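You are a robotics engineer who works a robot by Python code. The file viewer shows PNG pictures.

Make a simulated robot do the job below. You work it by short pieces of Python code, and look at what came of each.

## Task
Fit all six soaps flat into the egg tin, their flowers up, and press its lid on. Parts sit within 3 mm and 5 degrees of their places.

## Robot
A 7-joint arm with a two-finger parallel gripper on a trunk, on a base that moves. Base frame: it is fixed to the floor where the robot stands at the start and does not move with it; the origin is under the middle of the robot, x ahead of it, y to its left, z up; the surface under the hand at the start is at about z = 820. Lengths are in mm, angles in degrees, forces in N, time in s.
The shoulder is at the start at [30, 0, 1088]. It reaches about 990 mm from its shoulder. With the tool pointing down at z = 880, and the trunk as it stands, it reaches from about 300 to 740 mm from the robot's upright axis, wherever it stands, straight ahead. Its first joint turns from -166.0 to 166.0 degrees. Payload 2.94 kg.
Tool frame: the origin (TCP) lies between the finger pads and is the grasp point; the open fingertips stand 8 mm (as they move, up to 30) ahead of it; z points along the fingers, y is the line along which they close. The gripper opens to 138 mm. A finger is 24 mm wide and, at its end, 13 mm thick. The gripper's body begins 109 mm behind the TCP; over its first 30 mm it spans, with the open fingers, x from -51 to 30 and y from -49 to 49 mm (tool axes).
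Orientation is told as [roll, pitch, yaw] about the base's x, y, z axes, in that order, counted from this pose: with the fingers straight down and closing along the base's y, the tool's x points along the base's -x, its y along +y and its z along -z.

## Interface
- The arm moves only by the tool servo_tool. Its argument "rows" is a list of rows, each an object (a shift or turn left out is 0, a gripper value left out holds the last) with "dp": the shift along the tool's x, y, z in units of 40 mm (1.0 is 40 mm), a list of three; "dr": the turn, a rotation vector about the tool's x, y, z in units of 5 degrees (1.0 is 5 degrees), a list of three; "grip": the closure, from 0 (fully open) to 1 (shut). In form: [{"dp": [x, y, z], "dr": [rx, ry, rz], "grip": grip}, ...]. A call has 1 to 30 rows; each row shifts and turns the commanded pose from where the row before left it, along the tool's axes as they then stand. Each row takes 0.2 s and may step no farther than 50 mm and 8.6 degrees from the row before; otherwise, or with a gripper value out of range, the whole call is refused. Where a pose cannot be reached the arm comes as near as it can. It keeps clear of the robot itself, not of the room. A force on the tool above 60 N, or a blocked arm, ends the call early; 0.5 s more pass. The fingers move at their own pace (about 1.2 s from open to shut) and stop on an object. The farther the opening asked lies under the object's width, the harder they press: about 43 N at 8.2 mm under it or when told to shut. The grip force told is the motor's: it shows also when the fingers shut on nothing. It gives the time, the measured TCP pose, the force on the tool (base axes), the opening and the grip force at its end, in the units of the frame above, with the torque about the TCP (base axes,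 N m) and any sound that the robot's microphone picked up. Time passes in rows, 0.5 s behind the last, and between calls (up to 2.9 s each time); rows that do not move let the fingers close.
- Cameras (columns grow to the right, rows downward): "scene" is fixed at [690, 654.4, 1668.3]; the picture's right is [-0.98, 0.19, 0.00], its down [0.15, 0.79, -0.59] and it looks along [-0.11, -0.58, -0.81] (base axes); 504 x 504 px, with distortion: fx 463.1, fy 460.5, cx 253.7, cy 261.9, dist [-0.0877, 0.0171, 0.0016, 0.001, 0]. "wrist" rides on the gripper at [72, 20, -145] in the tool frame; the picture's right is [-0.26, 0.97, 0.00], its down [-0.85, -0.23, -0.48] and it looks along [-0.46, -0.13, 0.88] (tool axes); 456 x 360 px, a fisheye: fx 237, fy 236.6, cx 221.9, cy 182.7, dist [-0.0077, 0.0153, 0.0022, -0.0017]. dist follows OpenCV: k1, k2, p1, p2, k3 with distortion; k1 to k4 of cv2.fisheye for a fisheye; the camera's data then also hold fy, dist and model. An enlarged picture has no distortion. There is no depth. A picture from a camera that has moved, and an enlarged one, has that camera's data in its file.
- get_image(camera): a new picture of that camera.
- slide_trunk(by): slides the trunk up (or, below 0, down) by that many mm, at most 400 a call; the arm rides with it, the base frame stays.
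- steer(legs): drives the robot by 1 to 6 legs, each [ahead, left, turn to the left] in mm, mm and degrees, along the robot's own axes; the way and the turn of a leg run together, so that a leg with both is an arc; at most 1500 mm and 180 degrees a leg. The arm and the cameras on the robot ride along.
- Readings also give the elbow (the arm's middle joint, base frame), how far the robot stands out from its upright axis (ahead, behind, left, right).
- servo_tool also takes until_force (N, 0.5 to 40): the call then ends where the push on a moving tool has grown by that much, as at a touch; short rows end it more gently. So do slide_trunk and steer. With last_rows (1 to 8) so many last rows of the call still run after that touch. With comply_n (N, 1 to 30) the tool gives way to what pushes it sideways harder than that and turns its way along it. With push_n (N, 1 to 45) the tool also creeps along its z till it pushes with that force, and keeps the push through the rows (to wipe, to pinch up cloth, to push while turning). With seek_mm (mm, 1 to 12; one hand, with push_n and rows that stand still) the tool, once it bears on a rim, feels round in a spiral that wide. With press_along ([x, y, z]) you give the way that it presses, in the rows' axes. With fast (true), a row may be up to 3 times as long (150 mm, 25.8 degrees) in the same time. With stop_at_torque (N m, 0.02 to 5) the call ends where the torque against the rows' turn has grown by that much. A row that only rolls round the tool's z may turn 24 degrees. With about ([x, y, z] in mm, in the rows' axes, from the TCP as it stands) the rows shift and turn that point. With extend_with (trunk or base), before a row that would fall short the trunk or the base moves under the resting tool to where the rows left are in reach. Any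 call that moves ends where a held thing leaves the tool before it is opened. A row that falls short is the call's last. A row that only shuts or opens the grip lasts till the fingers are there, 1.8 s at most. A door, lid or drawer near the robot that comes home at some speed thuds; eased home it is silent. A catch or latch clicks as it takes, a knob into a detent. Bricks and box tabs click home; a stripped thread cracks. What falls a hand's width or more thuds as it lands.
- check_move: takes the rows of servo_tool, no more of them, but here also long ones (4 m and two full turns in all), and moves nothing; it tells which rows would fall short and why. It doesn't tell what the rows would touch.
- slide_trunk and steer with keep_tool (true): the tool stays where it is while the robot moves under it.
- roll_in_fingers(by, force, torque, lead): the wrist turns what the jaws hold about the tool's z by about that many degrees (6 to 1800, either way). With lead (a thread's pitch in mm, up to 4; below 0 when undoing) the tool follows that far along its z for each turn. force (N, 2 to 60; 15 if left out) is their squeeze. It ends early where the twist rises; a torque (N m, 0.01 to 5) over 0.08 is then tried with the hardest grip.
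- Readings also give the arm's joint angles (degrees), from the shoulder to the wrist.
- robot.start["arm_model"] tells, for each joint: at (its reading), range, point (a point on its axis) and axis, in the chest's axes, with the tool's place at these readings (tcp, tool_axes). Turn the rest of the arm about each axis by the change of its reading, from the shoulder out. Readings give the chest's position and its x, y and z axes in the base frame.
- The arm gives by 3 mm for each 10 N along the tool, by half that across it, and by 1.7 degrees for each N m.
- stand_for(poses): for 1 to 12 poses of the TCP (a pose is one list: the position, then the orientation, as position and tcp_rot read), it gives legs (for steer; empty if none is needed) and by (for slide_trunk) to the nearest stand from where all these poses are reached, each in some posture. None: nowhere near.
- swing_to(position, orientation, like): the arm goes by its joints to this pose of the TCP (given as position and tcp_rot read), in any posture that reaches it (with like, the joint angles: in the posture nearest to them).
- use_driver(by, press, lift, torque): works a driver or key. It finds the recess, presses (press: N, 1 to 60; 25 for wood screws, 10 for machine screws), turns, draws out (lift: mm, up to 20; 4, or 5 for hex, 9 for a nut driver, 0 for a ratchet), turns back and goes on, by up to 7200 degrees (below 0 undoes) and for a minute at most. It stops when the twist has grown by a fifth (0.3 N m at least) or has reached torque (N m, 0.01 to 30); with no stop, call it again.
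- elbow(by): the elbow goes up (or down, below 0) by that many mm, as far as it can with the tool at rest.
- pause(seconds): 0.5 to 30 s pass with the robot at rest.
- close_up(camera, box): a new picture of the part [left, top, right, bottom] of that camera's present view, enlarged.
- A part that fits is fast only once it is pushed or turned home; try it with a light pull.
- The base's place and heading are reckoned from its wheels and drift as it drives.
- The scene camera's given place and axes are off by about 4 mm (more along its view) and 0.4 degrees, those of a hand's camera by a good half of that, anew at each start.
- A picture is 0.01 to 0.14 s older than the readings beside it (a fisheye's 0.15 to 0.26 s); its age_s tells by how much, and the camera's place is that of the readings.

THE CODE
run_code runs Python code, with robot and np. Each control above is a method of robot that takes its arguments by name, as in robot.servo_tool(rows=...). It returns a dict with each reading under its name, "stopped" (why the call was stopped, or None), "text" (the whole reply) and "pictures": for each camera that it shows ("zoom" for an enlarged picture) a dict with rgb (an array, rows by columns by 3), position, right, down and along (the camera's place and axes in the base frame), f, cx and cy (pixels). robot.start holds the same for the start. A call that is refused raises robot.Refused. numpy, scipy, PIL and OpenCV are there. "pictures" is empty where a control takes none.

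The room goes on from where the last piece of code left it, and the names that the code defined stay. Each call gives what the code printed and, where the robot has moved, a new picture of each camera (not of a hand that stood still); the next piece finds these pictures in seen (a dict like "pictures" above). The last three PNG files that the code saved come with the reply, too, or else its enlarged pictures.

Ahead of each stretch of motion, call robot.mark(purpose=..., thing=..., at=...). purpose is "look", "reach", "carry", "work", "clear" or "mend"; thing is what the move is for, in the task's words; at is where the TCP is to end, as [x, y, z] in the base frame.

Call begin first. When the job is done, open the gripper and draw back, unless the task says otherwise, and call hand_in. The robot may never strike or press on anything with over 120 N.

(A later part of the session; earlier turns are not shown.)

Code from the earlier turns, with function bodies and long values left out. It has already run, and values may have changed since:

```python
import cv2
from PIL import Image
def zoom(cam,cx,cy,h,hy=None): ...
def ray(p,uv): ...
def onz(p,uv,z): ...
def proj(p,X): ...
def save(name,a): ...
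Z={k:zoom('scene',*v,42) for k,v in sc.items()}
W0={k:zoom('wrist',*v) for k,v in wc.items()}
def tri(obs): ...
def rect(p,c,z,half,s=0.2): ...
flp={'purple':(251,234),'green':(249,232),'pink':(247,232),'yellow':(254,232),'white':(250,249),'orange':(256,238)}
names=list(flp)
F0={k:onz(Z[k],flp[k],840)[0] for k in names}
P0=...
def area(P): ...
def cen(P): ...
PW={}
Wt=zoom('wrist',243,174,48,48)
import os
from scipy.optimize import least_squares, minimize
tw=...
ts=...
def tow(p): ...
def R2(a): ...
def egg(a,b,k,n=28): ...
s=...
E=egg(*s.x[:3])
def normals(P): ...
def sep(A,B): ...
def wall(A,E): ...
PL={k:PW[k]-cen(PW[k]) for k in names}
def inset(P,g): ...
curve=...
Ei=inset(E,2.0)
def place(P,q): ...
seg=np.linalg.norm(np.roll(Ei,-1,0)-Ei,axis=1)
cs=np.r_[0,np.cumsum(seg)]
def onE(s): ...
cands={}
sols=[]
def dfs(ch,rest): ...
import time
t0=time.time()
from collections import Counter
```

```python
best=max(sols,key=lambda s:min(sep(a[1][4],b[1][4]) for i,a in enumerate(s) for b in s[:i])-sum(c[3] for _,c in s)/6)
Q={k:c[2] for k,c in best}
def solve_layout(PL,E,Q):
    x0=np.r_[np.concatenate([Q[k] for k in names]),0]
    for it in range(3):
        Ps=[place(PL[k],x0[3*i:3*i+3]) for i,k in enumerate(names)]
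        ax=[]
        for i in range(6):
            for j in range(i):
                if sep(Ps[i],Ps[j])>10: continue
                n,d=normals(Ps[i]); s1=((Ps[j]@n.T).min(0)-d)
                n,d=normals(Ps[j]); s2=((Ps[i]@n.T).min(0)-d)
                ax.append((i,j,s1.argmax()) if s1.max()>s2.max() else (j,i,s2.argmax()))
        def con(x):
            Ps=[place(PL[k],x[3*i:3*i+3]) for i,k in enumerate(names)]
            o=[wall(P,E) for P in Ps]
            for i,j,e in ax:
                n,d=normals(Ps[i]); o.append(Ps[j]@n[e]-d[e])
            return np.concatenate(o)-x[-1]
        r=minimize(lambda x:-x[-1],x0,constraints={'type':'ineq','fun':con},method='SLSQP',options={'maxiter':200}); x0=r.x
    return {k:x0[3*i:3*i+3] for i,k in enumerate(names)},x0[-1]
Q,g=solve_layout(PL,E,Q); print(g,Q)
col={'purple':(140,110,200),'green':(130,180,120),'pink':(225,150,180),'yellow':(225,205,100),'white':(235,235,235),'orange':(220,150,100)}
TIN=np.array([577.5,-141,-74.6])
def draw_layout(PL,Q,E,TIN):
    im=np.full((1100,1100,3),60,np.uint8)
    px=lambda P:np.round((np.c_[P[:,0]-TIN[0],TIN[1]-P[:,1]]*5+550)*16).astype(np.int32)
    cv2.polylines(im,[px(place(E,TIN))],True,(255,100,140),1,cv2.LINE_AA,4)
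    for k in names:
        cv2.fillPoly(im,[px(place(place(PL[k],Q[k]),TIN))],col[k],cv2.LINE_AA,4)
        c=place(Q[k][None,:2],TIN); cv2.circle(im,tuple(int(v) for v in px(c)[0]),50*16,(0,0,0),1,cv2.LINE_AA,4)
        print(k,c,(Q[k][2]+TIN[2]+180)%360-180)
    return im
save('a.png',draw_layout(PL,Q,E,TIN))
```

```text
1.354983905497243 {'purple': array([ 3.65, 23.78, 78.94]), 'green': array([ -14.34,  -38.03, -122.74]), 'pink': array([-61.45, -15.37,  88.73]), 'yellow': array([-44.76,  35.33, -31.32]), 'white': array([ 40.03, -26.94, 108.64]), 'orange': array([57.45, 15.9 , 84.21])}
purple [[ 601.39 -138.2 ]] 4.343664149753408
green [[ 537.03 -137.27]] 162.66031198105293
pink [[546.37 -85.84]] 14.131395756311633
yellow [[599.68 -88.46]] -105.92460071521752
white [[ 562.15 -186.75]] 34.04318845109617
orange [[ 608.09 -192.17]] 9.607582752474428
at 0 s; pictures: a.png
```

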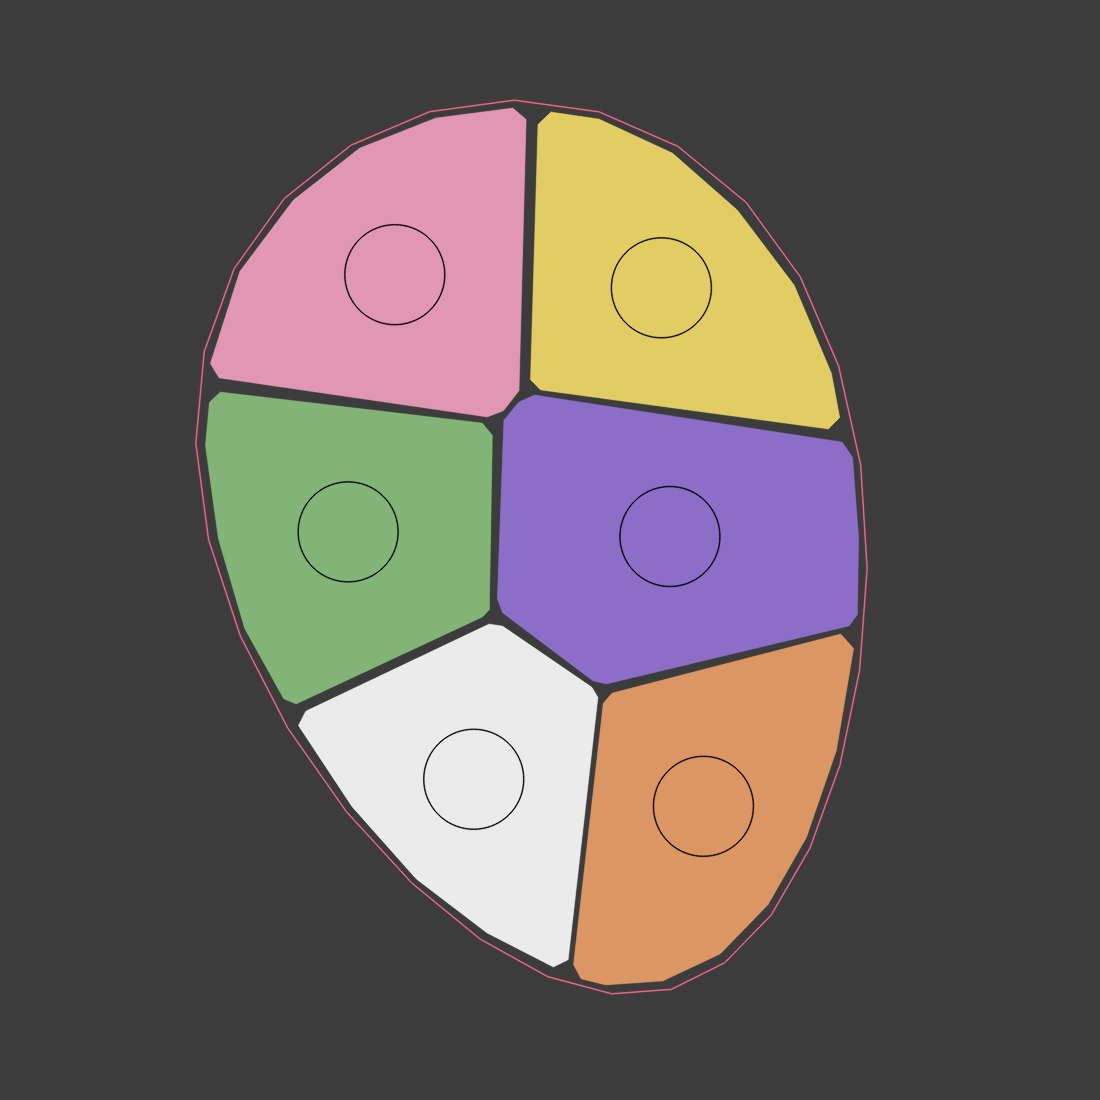

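```python
S0=robot.start['pictures']['scene']; Wr0=robot.start['pictures']['wrist']
print(onz(S0,[(240,127),(350,275),(435,388),(503,478),(72,178)],817))
print(onz(Wr0,[(103,184),(200,118),(300,66),(428,13)],817))
print('floor',onz(Wr0,[(181,111),(341,29),(198,22),(280,5)],0))
poses=[[838,-232,900,0,0,0],[838,-232,865,0,0,0],[723,375,865,0,0,30],[805,48,865,0,0,0],[543,430,865,0,0,30],[540,-137,865,0,0,0],[546,-86,865,0,0,0],[723,375,960,0,0,30]]
print(robot.stand_for(poses=poses))
a=zoom('scene',400,260,104); b=zoom('wrist',250,100,130,100)
save('a.png',np.array(Image.fromarray(a['rgb']).resize((1008,1008),Image.BICUBIC)))
save('b.png',np.array(Image.fromarray(b['rgb']).resize((912,912),Image.BICUBIC)))
save('c.png',np.array(Image.fromarray(Wr0['rgb']).resize((1368,1080),Image.BICUBIC)))
```

```text
[[ 518.93 -442.94  817.  ]
 [ 368.13  122.65  817.  ]
 [ 287.18  408.36  817.  ]
 [ 233.9   589.26  817.  ]
 [ 997.2  -320.73  817.  ]]
[[ 514.8  -439.89  817.  ]
 [ 440.69 -184.36  817.  ]
 [ 388.31   15.99  817.  ]
 [ 293.32  359.92  817.  ]]
floor [[ 534.6  -391.85    0.  ]
 [ 274.25  562.37    0.  ]
 [ 104.73 -172.98    0.  ]
 [ 107.22  250.39    0.  ]]
{'stopped': None, 'text': 'legs: [[225.0, 0.0, 0.0]]\nby: 0.0', 'legs': [[225.0, 0.0, 0.0]], 'by': 0.0, 'pictures': {}}
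at 0 s; pictures: scene, wrist, a.png, b.png, c.png
```

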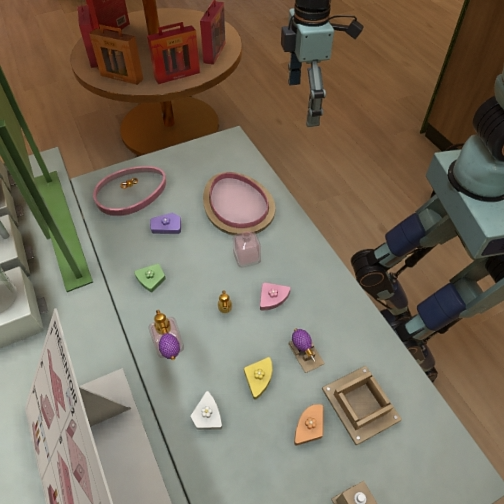

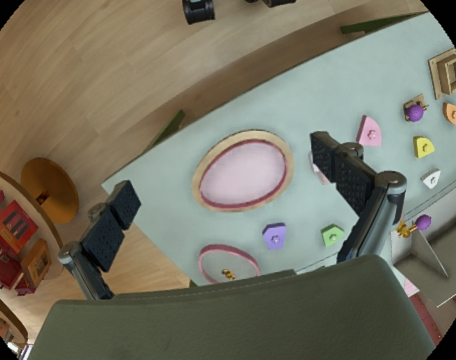

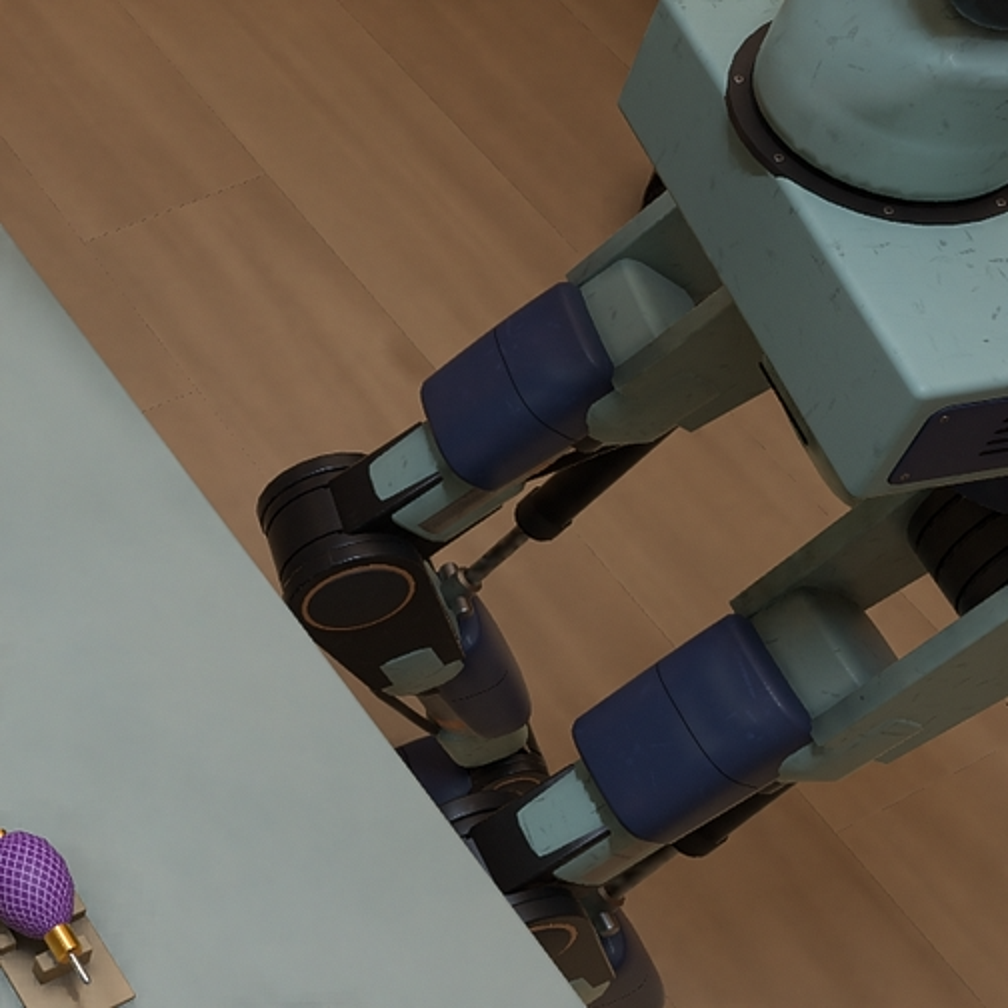

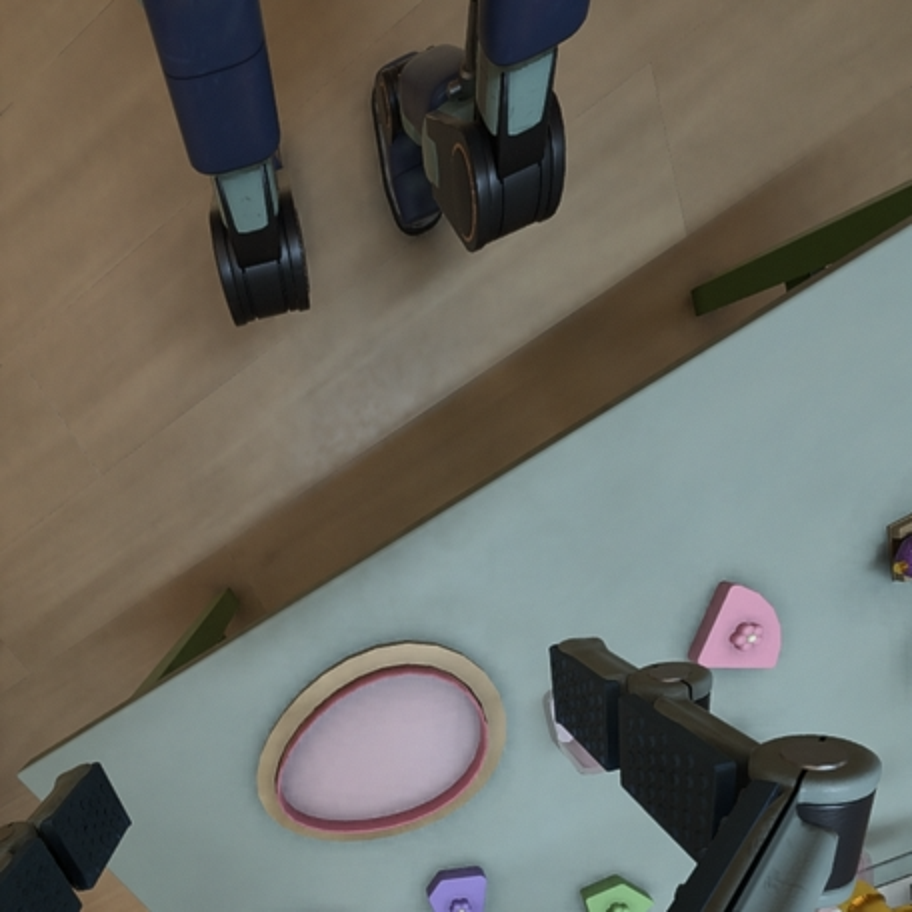

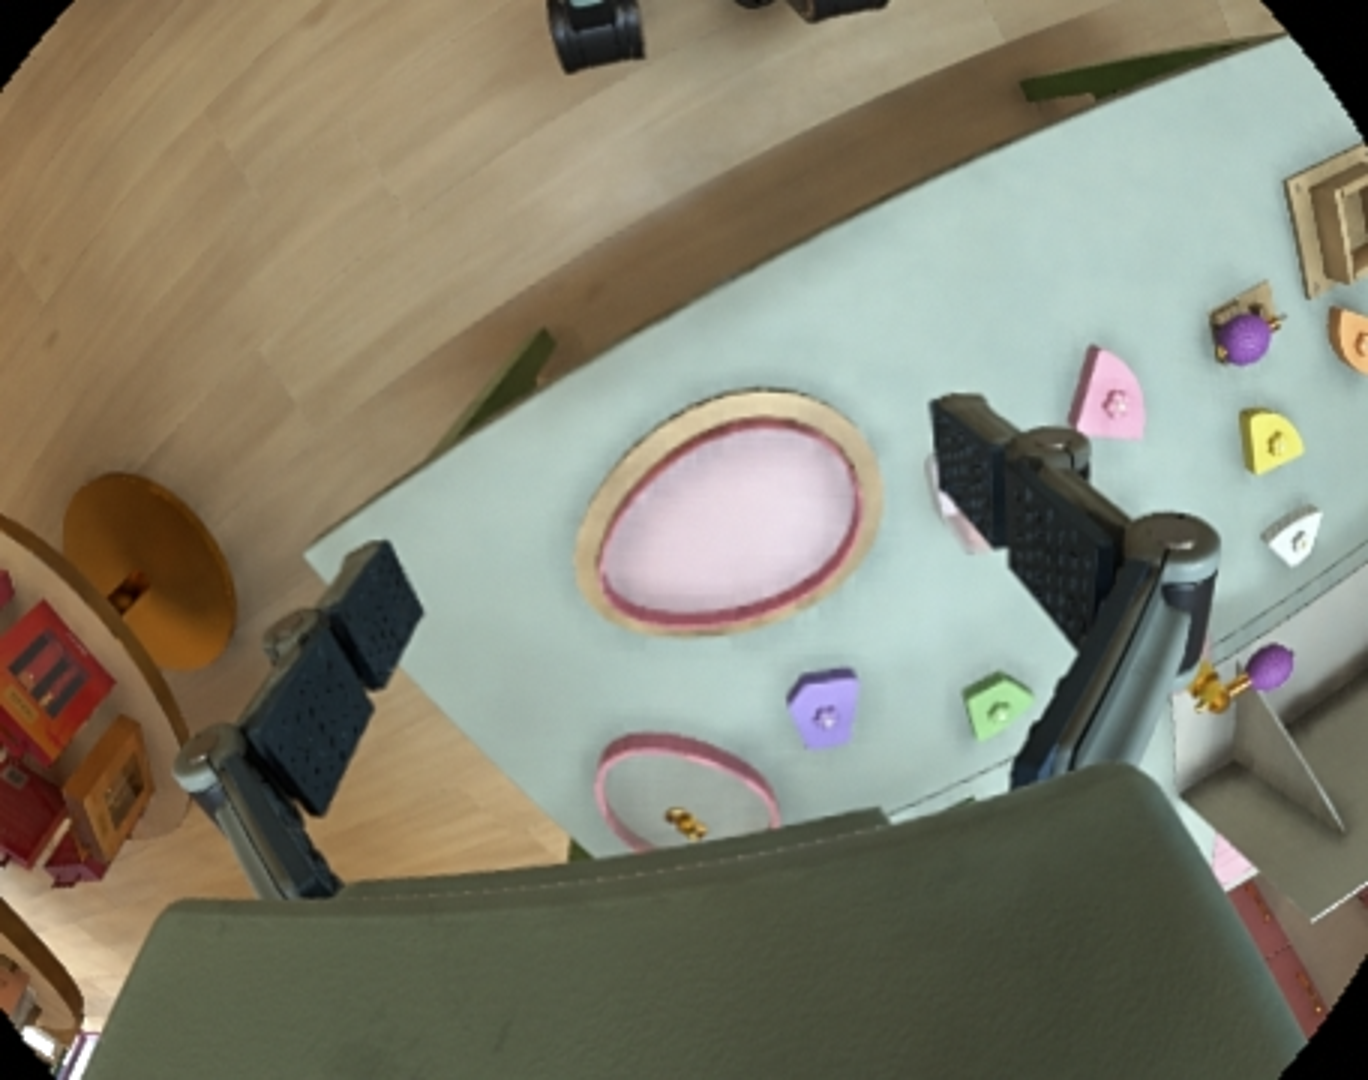

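```python
f=lambda q:np.r_[proj(a,[q[0],-q[1],q[2]])[0]-np.array([620,103])/2,proj(a,[q[0],q[1],q[2]])[0]-np.array([912,397])/2]
s=least_squares(f,[100,150,900]); print('pelvis top',s.x,s.fun)
print('pelvis bottom',[onz(a,np.array([860,503])/2,z)[0] for z in (750,800,850)])
print('knee R',tri([(a,np.array([265,520])/2),(b,np.array([240,318])/2)]))
print('thigh pad R',tri([(a,np.array([425,395])/2),(b,np.array([195,168])/2)]))
print('thigh pad R seam',tri([(a,np.array([495,340])/2),(b,np.array([168,75])/2)]))
print('green stand',onz(S0,[(57,172),(92,282),(66,289),(34,180)],820))
print('atomizer top',tri([(S0,(160,313)),(Wr0,(1218/3,703/3))]))
print('bulb',tri([(S0,(169,345)),(Wr0,(1270/3,667/3))]))
print('bulb2',tri([(S0,(302,340)),(Wr0,(1245/3,338/3))]))
print('bottle',onz(S0,[(248,258)],817),[onz(S0,[(246,234)],z)[0] for z in (860,880,900)])
print('gold cap',onz(S0,[(224,306)],817))
print('sign base',onz(S0,[(123,369),(172,503)],817))
c=zoom('scene',246,250,42); d=zoom('scene',60,170,60,120)
save('a.png',np.hstack([c['rgb'],d['rgb']]))
```

```text
pelvis top [ 67.6  120.43 862.12] [ 21.16 -13.09 -18.64  11.53]
pelvis bottom [array([ 15.15,  96.34, 750.  ]), array([ 51.9 , 126.73, 800.  ]), array([ 88.64, 157.11, 850.  ])]
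knee R (array([ 184.38, -182.12,  401.48]), [np.float64(3.4098606474250532), np.float64(3.4098606474250617)])
thigh pad R (array([  97.84, -175.86,  532.11]), [np.float64(2.745697493454458), np.float64(2.745697493454471)])
thigh pad R seam (array([  62.82, -172.78,  585.46]), [np.float64(3.539680291422919), np.float64(3.5396802914229637)])
green stand [[1038.43 -350.31  820.  ]
 [ 936.08   34.48  820.  ]
 [ 993.53   42.46  820.  ]
 [1098.88 -331.6   820.  ]]
atomizer top (array([774.72, 211.28, 927.26]), [np.float64(5.569513962803778), np.float64(5.5695139628036525)])
bulb (array([765.76, 273.67, 918.77]), [np.float64(4.334000159606724), np.float64(4.3340001596068145)])
bulb2 (array([515.37, 269.42, 838.73]), [np.float64(3.0325933715693987), np.float64(3.0325933715692055)])
bottle [[583.21  32.83 817.  ]] [array([580.66,  -3.37, 860.  ]), array([583.37,  12.9 , 880.  ]), array([586.07,  29.18, 900.  ])]
gold cap [[656.68 148.74 817.  ]]
sign base [[874.22 254.11 817.  ]
 [802.55 513.43 817.  ]]
at 0 s; pictures: a.png
```

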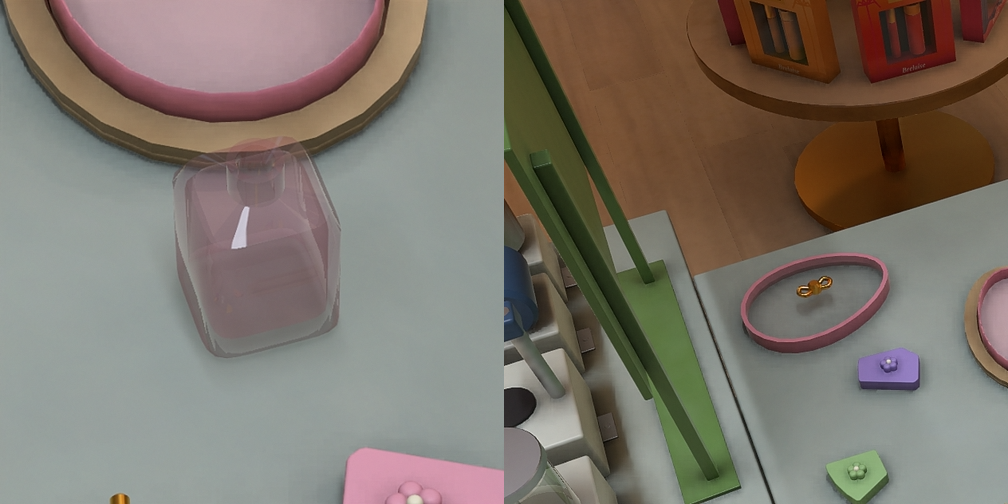

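```python
robot.mark(purpose='reach',thing='purple soap',at=[758,-100,865])
r=robot.steer(legs=[[185,0,0]])
print(r['text']); last=r
```

```text
time: 1.4
position: [614.1, -140.7, 1099.1]
tcp_rot: [0.0, 0.1, 0.1]
force: [1.3, 0.2, 0.3]
wrist_torque: [-0.04, 0.09, -0.02]
finger_gap: 137.9
finger_force: 0.0
joint angles: [2.1, 7.5, -19.0, 99.6, 2.5, 73.3, -21.7]
elbow: [291.1, -14.1, 1438.8]
trunk travel left (down, up): [-308.0, 146.0]
robot x, y, heading: [180.5, -0.2, 0.1]
stands out: [482.0, 283.0, 283.0, 283.0]
chest position: [185.6, -1.3, 1087.3]
chest axes: [[1.0, 0.0018, -0.0014], [-0.0018, 1.0, 0.0], [0.0014, 0.0, 1.0]]
at 1 s; pictures: scene, wrist
```

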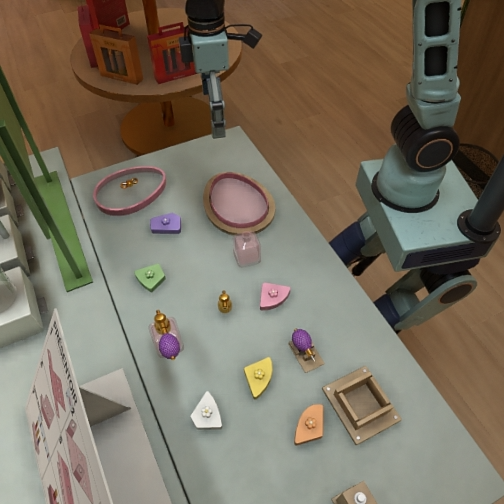

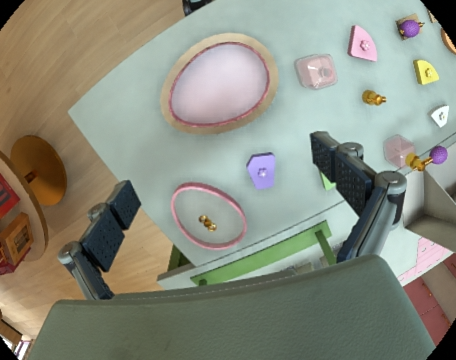

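```python
from scipy.spatial.transform import Rotation as Rot
from scipy.ndimage import map_coordinates, gaussian_filter1d
T0=np.diag([-1.,1,-1])
def Rtool(rpy): return Rot.from_euler('xyz',rpy,degrees=True).as_matrix()@T0
def zoomat(cam,cur,X,rad):
    X=np.array(X,float); t=np.linspace(0,2*np.pi,24)
    uv=proj(cur,X+np.c_[rad*np.cos(t),rad*np.sin(t),0*t])
    H,W=cur['rgb'].shape[:2]
    lo=np.maximum(uv.min(0),0); hi=np.minimum(uv.max(0),[W,H])
    return robot.close_up(camera=cam,box=[int(lo[0]),int(lo[1]),int(hi[0]),int(hi[1])])['pictures']['zoom']
g=robot.get_image(camera='wrist'); print(g['text'],g.keys())
cur=g['pictures']['wrist']
np.set_printoptions(precision=4)
for p in (Wr0,seen['wrist'],cur): print(p['position'],p['right'],p['down'],p['along'],p['age_s'])
np.set_printoptions(precision=2)
W1={k:zoomat('wrist',cur,[*F0[k][:2],830],55) for k in ['purple','pink','yellow','white']}
W1['tin']=zoomat('wrist',cur,[576,-138,838],105)
W1['lid']=zoomat('wrist',cur,[837,-232,838],105)
save('a.png',np.vstack([np.hstack([W1[k]['rgb'] for k in kk]) for kk in [['purple','pink','yellow'],['white','tin','lid']]]))
for k in W1: print(k,W1[k]['position'],W1[k]['f'],W1[k]['cx'],W1[k]['cy'])
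```

```text
taken dict_keys(['stopped', 'text', 'taken', 'pictures'])
[ 357.  -121.1 1243.9] [0.2606 0.9655 0.002 ] [ 0.8477 -0.2299  0.4781] [ 0.462  -0.123  -0.8783] 0.153
[ 543.2 -120.2 1245.2] [ 0.2604  0.9655 -0.0006] [ 0.8511 -0.2293  0.4723] [ 0.4559 -0.1235 -0.8815] 0.172
[ 543.2 -120.2 1245.2] [ 0.2604  0.9655 -0.0006] [ 0.8511 -0.2293  0.4723] [ 0.4559 -0.1235 -0.8815] 0.172
purple [ 543.2 -120.2 1245.2] 1701.1 -50.5 307.4
pink [ 543.2 -120.2 1245.2] 925.1 -508.3 952.8
yellow [ 543.2 -120.2 1245.2] 920.0 -981.7 889.6
white [ 543.2 -120.2 1245.2] 1169.0 -1377.2 726.9
tin [ 543.2 -120.2 1245.2] 714.2 248.7 570.7
lid [ 543.2 -120.2 1245.2] 1057.8 297.2 67.2
at 1 s; pictures: a.png
```

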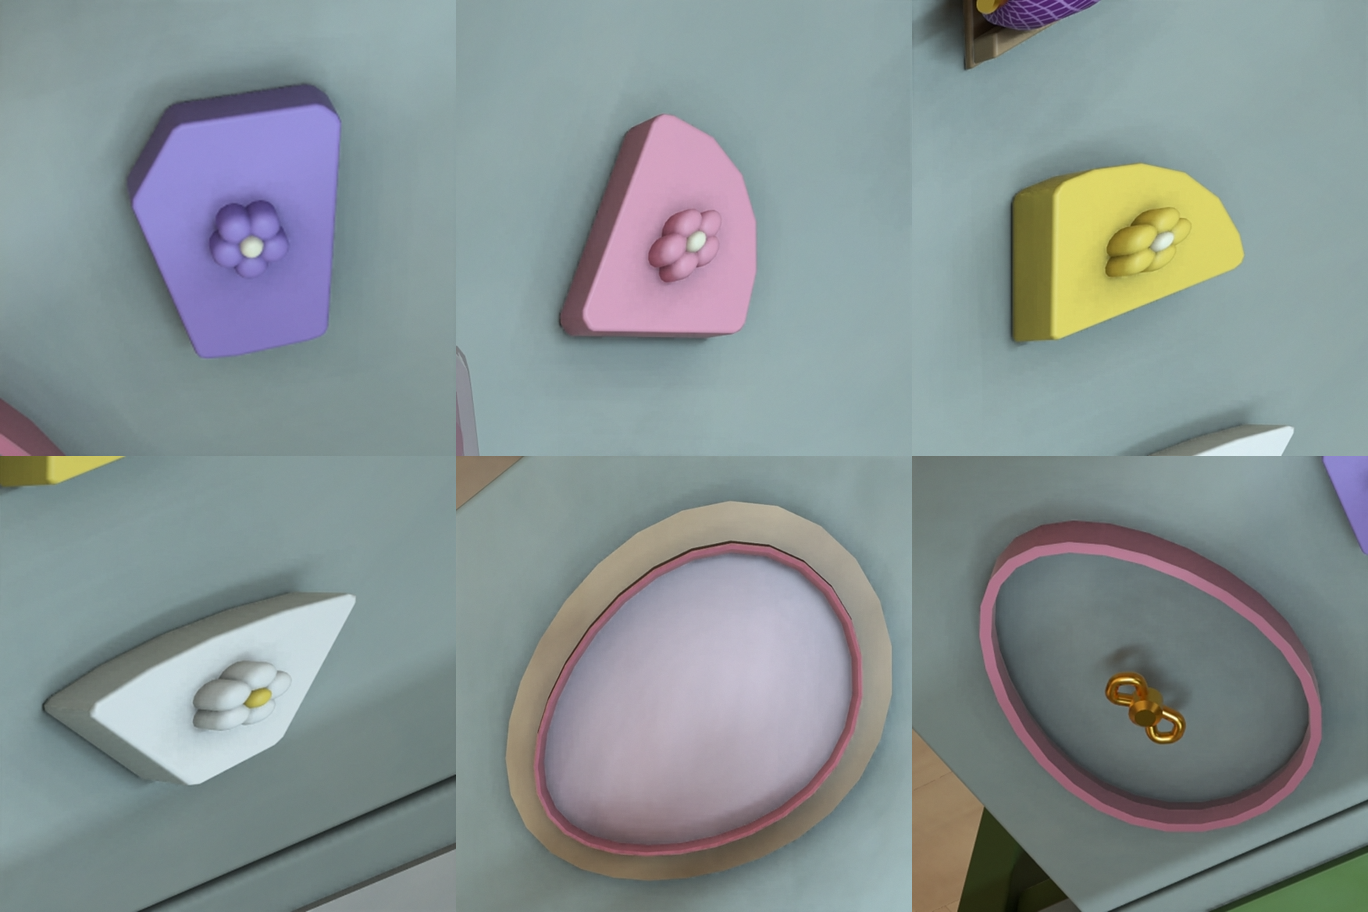

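```python
def Rof(p):
    R=np.array([p['right'],p['down'],p['along']]).T
    U,_,V=np.linalg.svd(R); return U@V
def corr(p,c):
    R=Rof(p); q=dict(p); q['position']=p['position']+R@c[:3]
    R=R@Rot.from_rotvec(np.radians(c[3:])).as_matrix(); q['right'],q['down'],q['along']=R.T; return q
def blob(p,uv,k,rad=2.9,z=839):
    # centre of the flower's middle bead
    X=onz(p,uv,z)[0]; rp=np.abs(proj(p,X+rad*np.eye(3))-uv).max()
    h=int(rp*2.0)+2; u0,v0=int(round(uv[0])),int(round(uv[1])); S=6
    im=cv2.resize(p['rgb'][v0-h:v0+h+1,u0-h:u0+h+1],None,fx=S,fy=S,interpolation=cv2.INTER_CUBIC).astype(float)
    s=im.sum(2)+1; r,g,b=im[...,0]/s,im[...,1]/s,im[...,2]/s
    f={'purple':g-b,'green':r-g,'pink':g-r,'yellow':b-r,'white':r-b,'orange':b-r}[k]
    c=int((h+.5)*S); fin=np.median(f[c-S*2:c+S*2,c-S*2:c+S*2]); fo=np.median(np.r_[f[0],f[-1],f[:,0],f[:,-1]])
    m=(f>(fin+fo)/2).astype(np.uint8); n,l=cv2.connectedComponents(m); yy,xx=np.nonzero(l==l[c,c])
    return np.array([u0-h+(xx.mean()+.5)/S-.5,v0-h+(yy.mean()+.5)/S-.5])
PT=[] # shot, pic, uv, name
for k in names: PT.append(('S',Z[k],blob(Z[k],flp[k],k),k))
for k,uv in {'purple':(227,243),'green':(207,226),'pink':(211,267),'yellow':(241,239),'white':(256,245),'orange':(404,222)}.items(): PT.append(('W0',W0[k],blob(W0[k],uv,k),k))
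for k,uv in {'purple':(252,247),'pink':(240,241),'yellow':(250,241),'white':(258,241)}.items(): PT.append(('W1',W1[k],blob(W1[k],uv,k),k))
for o in PT: print(o[0],o[3],o[2])
PT+= [('S',Z['lid'],np.array([248,215.]),'knob'),('W0',W0['lid'],np.array([225,279.]),'knob'),('W1',W1['lid'],np.array([231,259.]),'knob')]
save('a.png',rect(W1['tin'],(575,-140),838,100,0.15))
save('b.png',rect(W1['lid'],(837,-232),838,100,0.15))
save('c.png',rect(Z['lid'],(837,-232),838,100,0.15))
```

```text
S purple [250.25 233.85]
S green [249.77 232.42]
S pink [247.   231.32]
S yellow [252.98 232.45]
S white [250.13 249.74]
S orange [255.19 237.9 ]
W0 purple [226.14 242.67]
W0 green [206.9  224.79]
W0 pink [210.54 266.5 ]
W0 yellow [240.4  239.17]
W0 white [254.47 245.38]
W0 orange [403.96 222.14]
W1 purple [251.28 246.66]
W1 pink [240.02 241.16]
W1 yellow [250.4  241.12]
W1 white [257.88 241.62]
at 1 s; pictures: a.png, b.png, c.png
```

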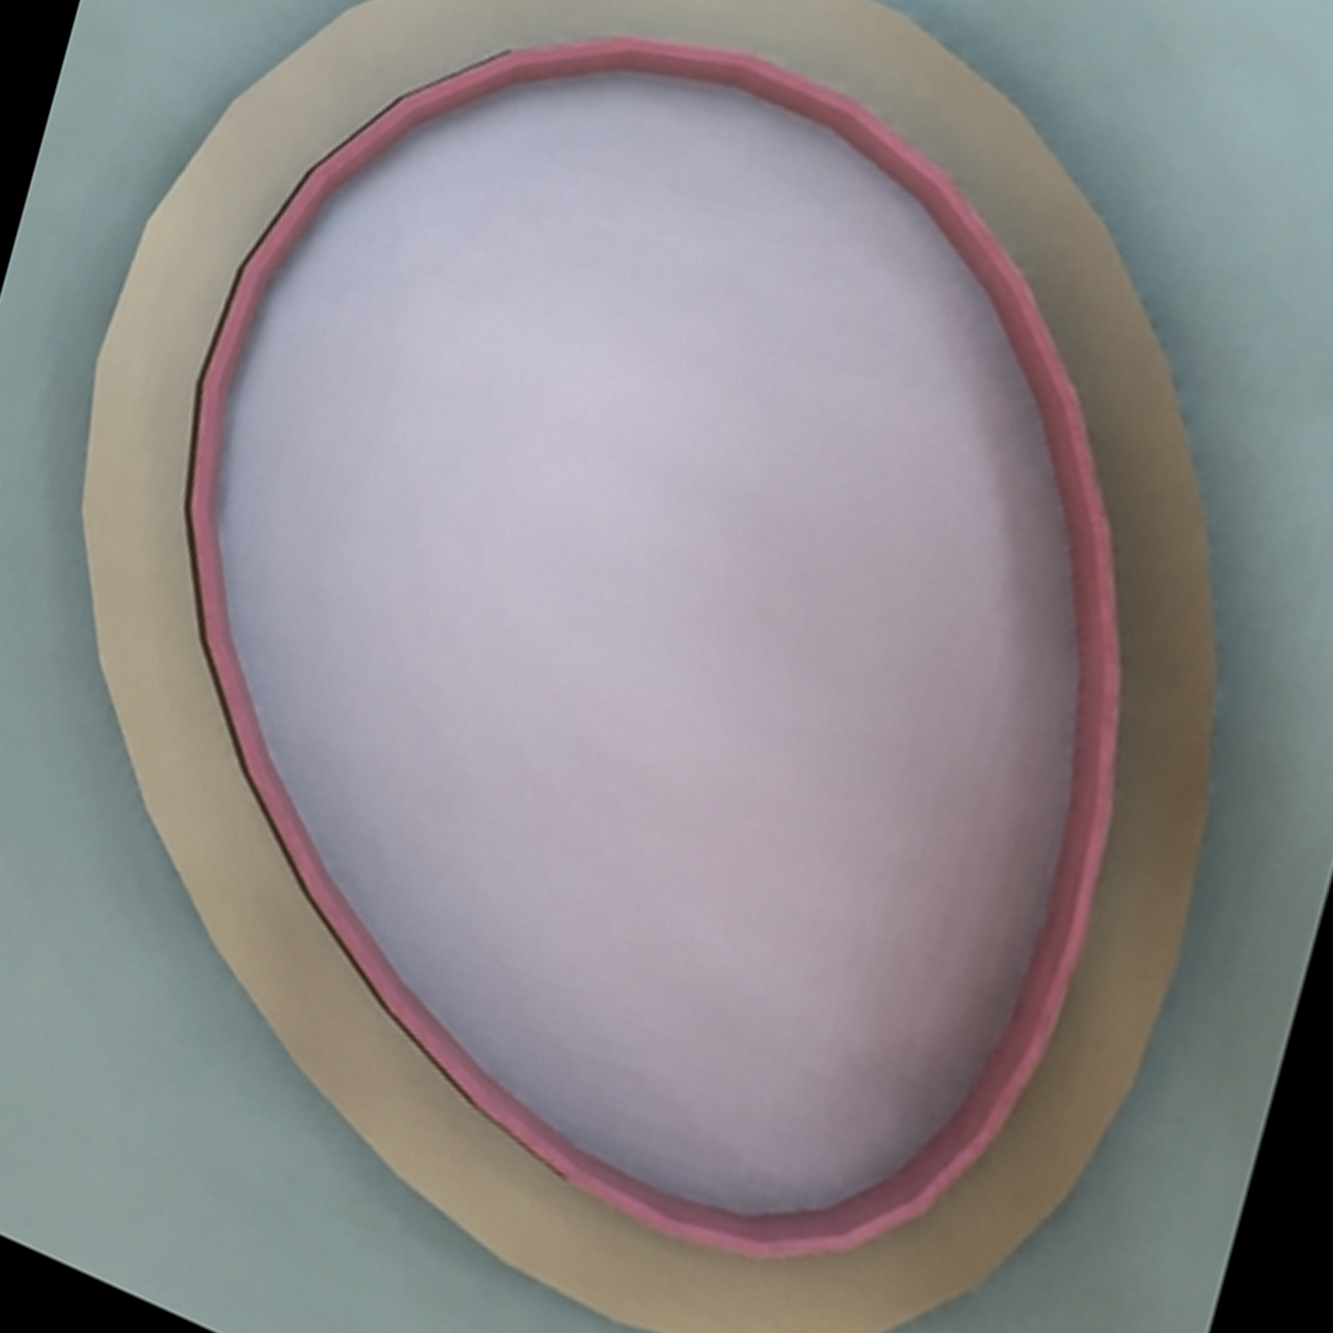

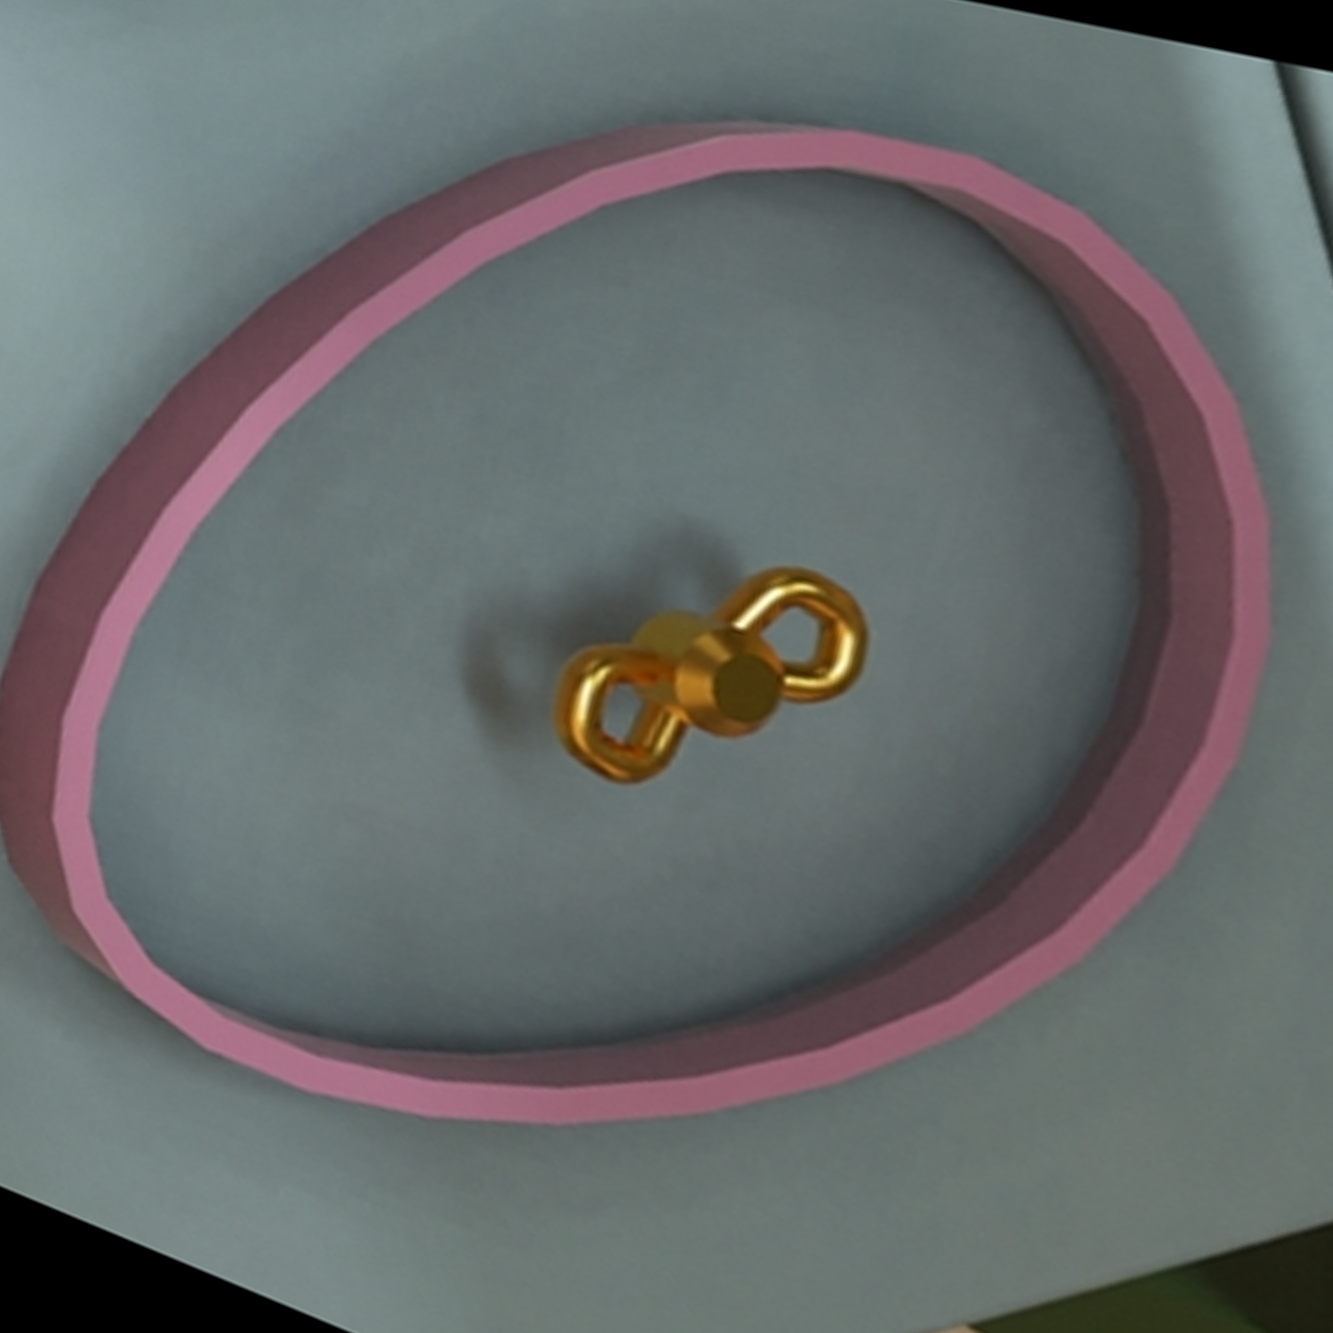

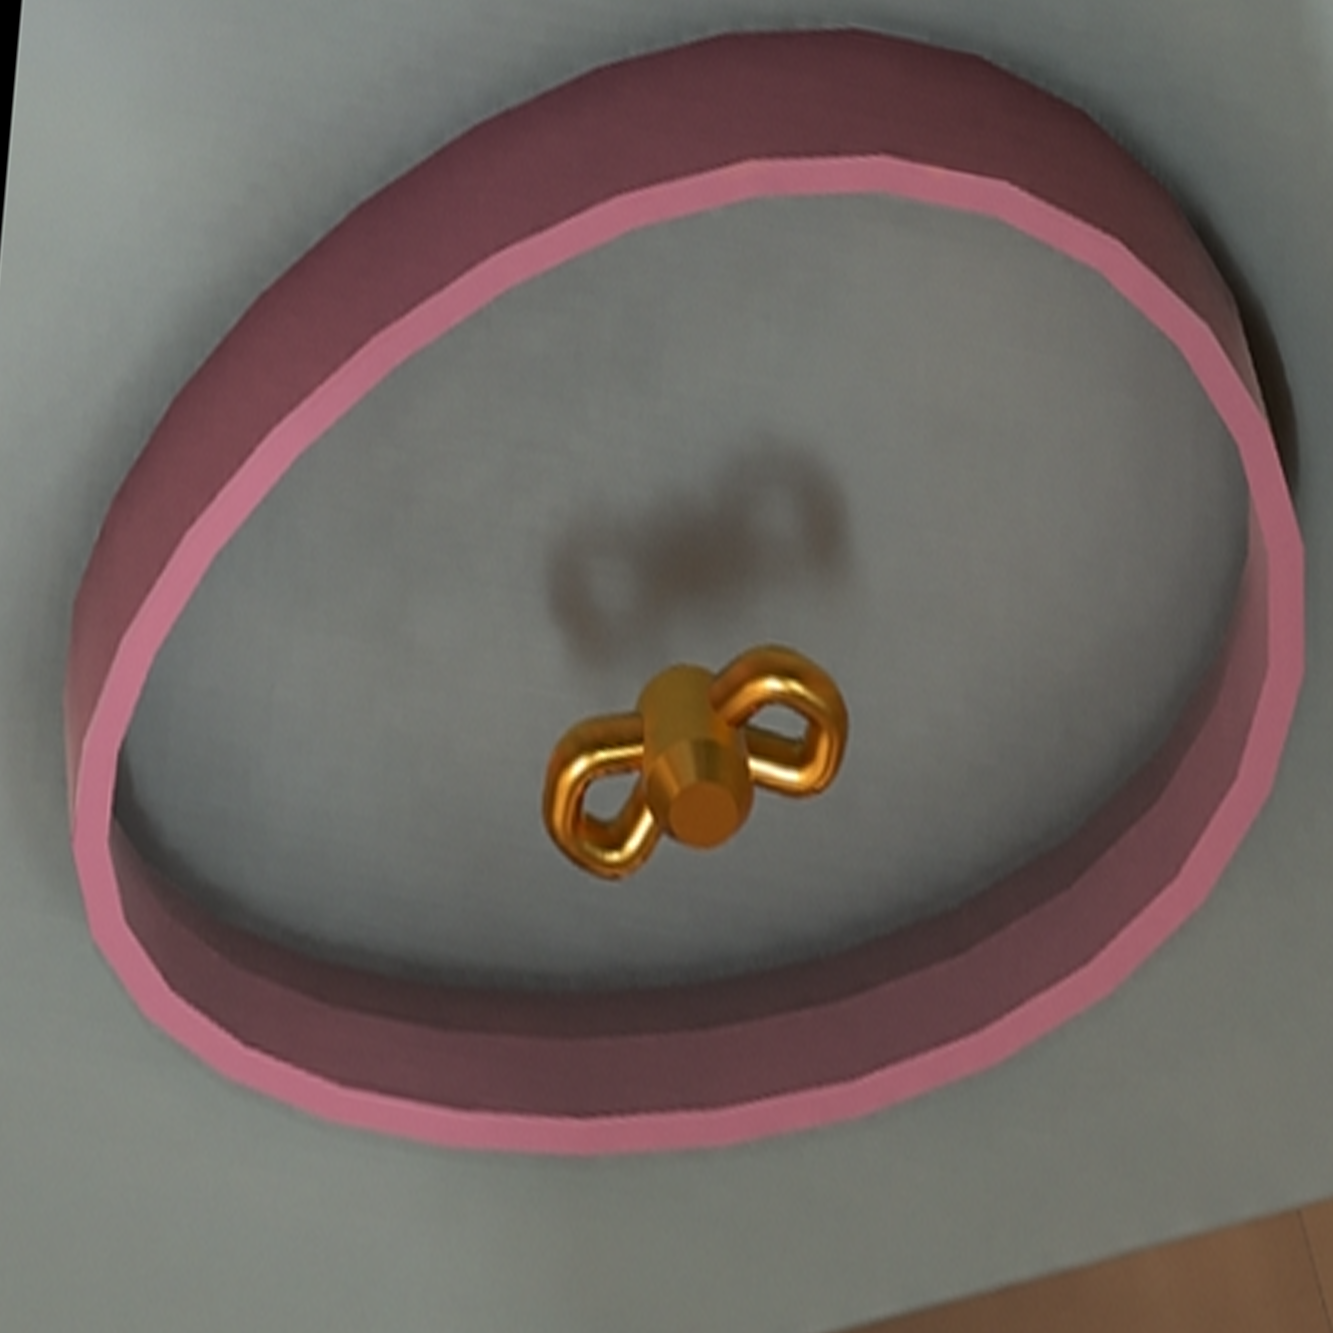

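```python
def unrect(p,c,z,pts,half=100,s=0.15):
    pts=np.array(pts,float); n=int(2*half/s)
    return proj(p,np.c_[c[0]+(pts[:,0]-n/2)*s,c[1]-(pts[:,1]-n/2)*s,np.full(len(pts),z)])
def order(w,tip): w=np.roll(np.array(w,float),-tip,0); return np.r_[w[:1],w[:0:-1]]
l1=[(728,137),(855,130),(977,157),(1085,212),(1175,297),(1238,402),(1270,520),(1270,640),(1236,757),(1171,865),(1080,958),(968,1028),(843,1078),(710,1110),(570,1124),(432,1116),(310,1090),(203,1047),(125,982),(75,905),(54,818),(63,722),(100,618),(162,512),(245,410),(348,315),(467,233),(595,173)]
ls=[(758,159),(888,154),(1012,182),(1122,240),(1208,325),(1272,430),(1305,550),(1303,672),(1268,790),(1203,900),(1110,992),(997,1062),(870,1112),(735,1143),(595,1155),(457,1148),(332,1120),(226,1075),(146,1010),(94,932),(73,845),(82,748),(120,642),(183,535),(268,432),(373,337),(495,255),(625,195)]
t1=[(623,37),(745,54),(855,100),(948,178),(1022,278),(1075,395),(1108,525),(1120,665),(1111,802),(1086,930),(1046,1043),(992,1138),(924,1208),(847,1248),(763,1256),(672,1234),(575,1183),(482,1110),(390,1008),(312,893),(250,770),(208,640),(192,508),(204,385),(244,268),(313,172),(403,100),(510,53)]
VO=[('S',Z['tin'],unrect(Z['tin'],(575,-145),838,order(ts,13)),'ti'),('W0',Wt,unrect(Wt,(575,-145),838,order(tw,13)),'ti'),('W1',W1['tin'],unrect(W1['tin'],(575,-140),838,order(t1,13)),'to'),
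    ('S',Z['lid'],unrect(Z['lid'],(837,-232),838,order(ls,19)),'lo'),('W1',W1['lid'],unrect(W1['lid'],(837,-232),838,order(l1,19)),'lo')]
PT=[o for o in PT if not(o[3]=='knob' and o[0]!='W0')]+[('S',Z['lid'],unrect(Z['lid'],(837,-232),838,[(703,815)])[0],'knob'),('W1',W1['lid'],unrect(W1['lid'],(837,-232),838,[(746,688)])[0],'knob')]
def lsq(res,P,free,**kw):
    sh={k:np.shape(P[k]) for k in free}
    def un(x):
        D=dict(P); i=0
        for k in free:
            n=int(np.prod(sh[k])); D[k]=x[i:i+n].reshape(sh[k]) if sh[k] else x[i]; i+=n
        return D
    x0=np.concatenate([np.ravel(P[k]) for k in free]).astype(float)
    s=least_squares(lambda x:res(un(x+x0)),np.zeros_like(x0),**kw)
    try: sd=un(np.sqrt(np.diag(np.linalg.inv(s.jac.T@s.jac))))
    except Exception: sd=None
    return un(s.x+x0),sd,s
def drift(p,d):
    q=dict(p); Rz=Rot.from_euler('z',d[2],degrees=True).as_matrix()
    q['position']=Rz@p['position']+[d[0],d[1],0]
    for a in('right','down','along'): q[a]=Rz@p[a]
    return q
def cam(D,shot,p):
    if shot=='S': return drift(corr(p,D['cS']),D['drift'])
    q=corr(p,D['he']+D.get('n'+shot,0))
    return drift(q,D['drift']) if shot=='W0' else q
D={'cS':np.zeros(6),'he':np.zeros(6),'nW0':np.zeros(6),'nW1':np.zeros(6),'drift':np.zeros(3),'egg':np.array([91,64,.185]),'tin':TIN.copy(),'lid':np.array([837,-228,203.]),'zr':838.,'zl':838.,'zf':839.,'tw':2.,'lw':4.,'knob':np.array([837,-232,852.])}
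for k in names: D['f'+k]=F0[k][:2].copy()
def res0(D):
    o=[D['cS']/[4,4,6,.4,.4,.4],D['he']/[2,2,3,.22,.22,.22],D['nW0']/[.3,.3,.3,.06,.06,.06],D['nW1']/[.3,.3,.3,.06,.06,.06],D['drift']/[3,3,.3]]
    for s,p,uv,k in PT:
        X=D['knob'] if k=='knob' else np.r_[D['f'+k],D['zf']]
        o.append((proj(cam(D,s,p),X)[0]-uv)/.7)
    Eg=egg(*D['egg'])
    M={'ti':(place(Eg,D['tin']),D['zr']),'to':(place(inset(Eg,-D['tw']),D['tin']),D['zr']),'lo':(place(inset(Eg,-D['lw']),D['lid']),D['zl'])}
    for s,p,uv,k in VO:
        P,z=M[k]; o.append((proj(cam(D,s,p),np.c_[P,np.full(28,z)])-uv).ravel()/1.5)
    return np.concatenate(o)
D,sd,s=lsq(res0,D,list(D))
for k in D: print(k,np.round(D[k],3),np.round(sd[k],2))
print(np.sqrt(np.mean(s.fun**2)),s.fun[27:27+2*len(PT)])
```

```text
cS [ 0.11  0.04 -0.43 -0.14  0.11 -0.18] [2.87 2.94 4.92 0.08 0.12 0.15]
he [ 0.01  0.1   0.21 -0.27  0.24  0.15] [1.96 1.87 2.61 0.07 0.1  0.15]
nW0 [ 0.01  0.17 -0.31 -0.1  -0.    0.  ] [0.3  0.29 0.28 0.05 0.05 0.06]
nW1 [-0.01 -0.17  0.32  0.08  0.02  0.01] [0.3  0.29 0.28 0.05 0.05 0.06]
drift [0.36 0.75 0.02] [1.24 1.09 0.09]
egg [90.25 64.04  0.18] [0.54 0.39 0.  ]
tin [ 578.64 -135.66  -74.47] [2.13 2.06 0.18]
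lid [ 838.73 -229.05  203.53] [2.68 2.43 0.19]
zr 841.517 3.59
zl 836.537 3.6
zf 841.56 3.55
tw 2.098 0.19
lw 5.694 0.15
knob [ 838.26 -228.84  854.15] [2.69 2.44 3.54]
fpurple [757.44 -93.25] [2.34 2.05]
fgreen [803.84  54.76] [2.45 2.09]
fpink [549.03 152.18] [2.12 2.15]
fyellow [613.56 325.43] [2.26 2.74]
fwhite [721.16 379.49] [2.45 3.01]
forange [541.34 433.95] [2.43 3.22]
0.647238044970462 [-0.64 -1.04 -0.58  0.   -0.15  0.05  0.24  0.45  0.09 -0.16 -0.15 -0.37 -0.37 -1.03 -0.18 -1.17  0.41  0.01  0.2  -0.14 -0.71  0.17  0.73  0.19  0.67  0.06
 -0.33 -0.14 -0.57  0.06  0.55  0.14 -1.47  3.07  0.47  1.53  0.41 -1.86]
at 1 s; pictures: none, as the robot has not moved
```

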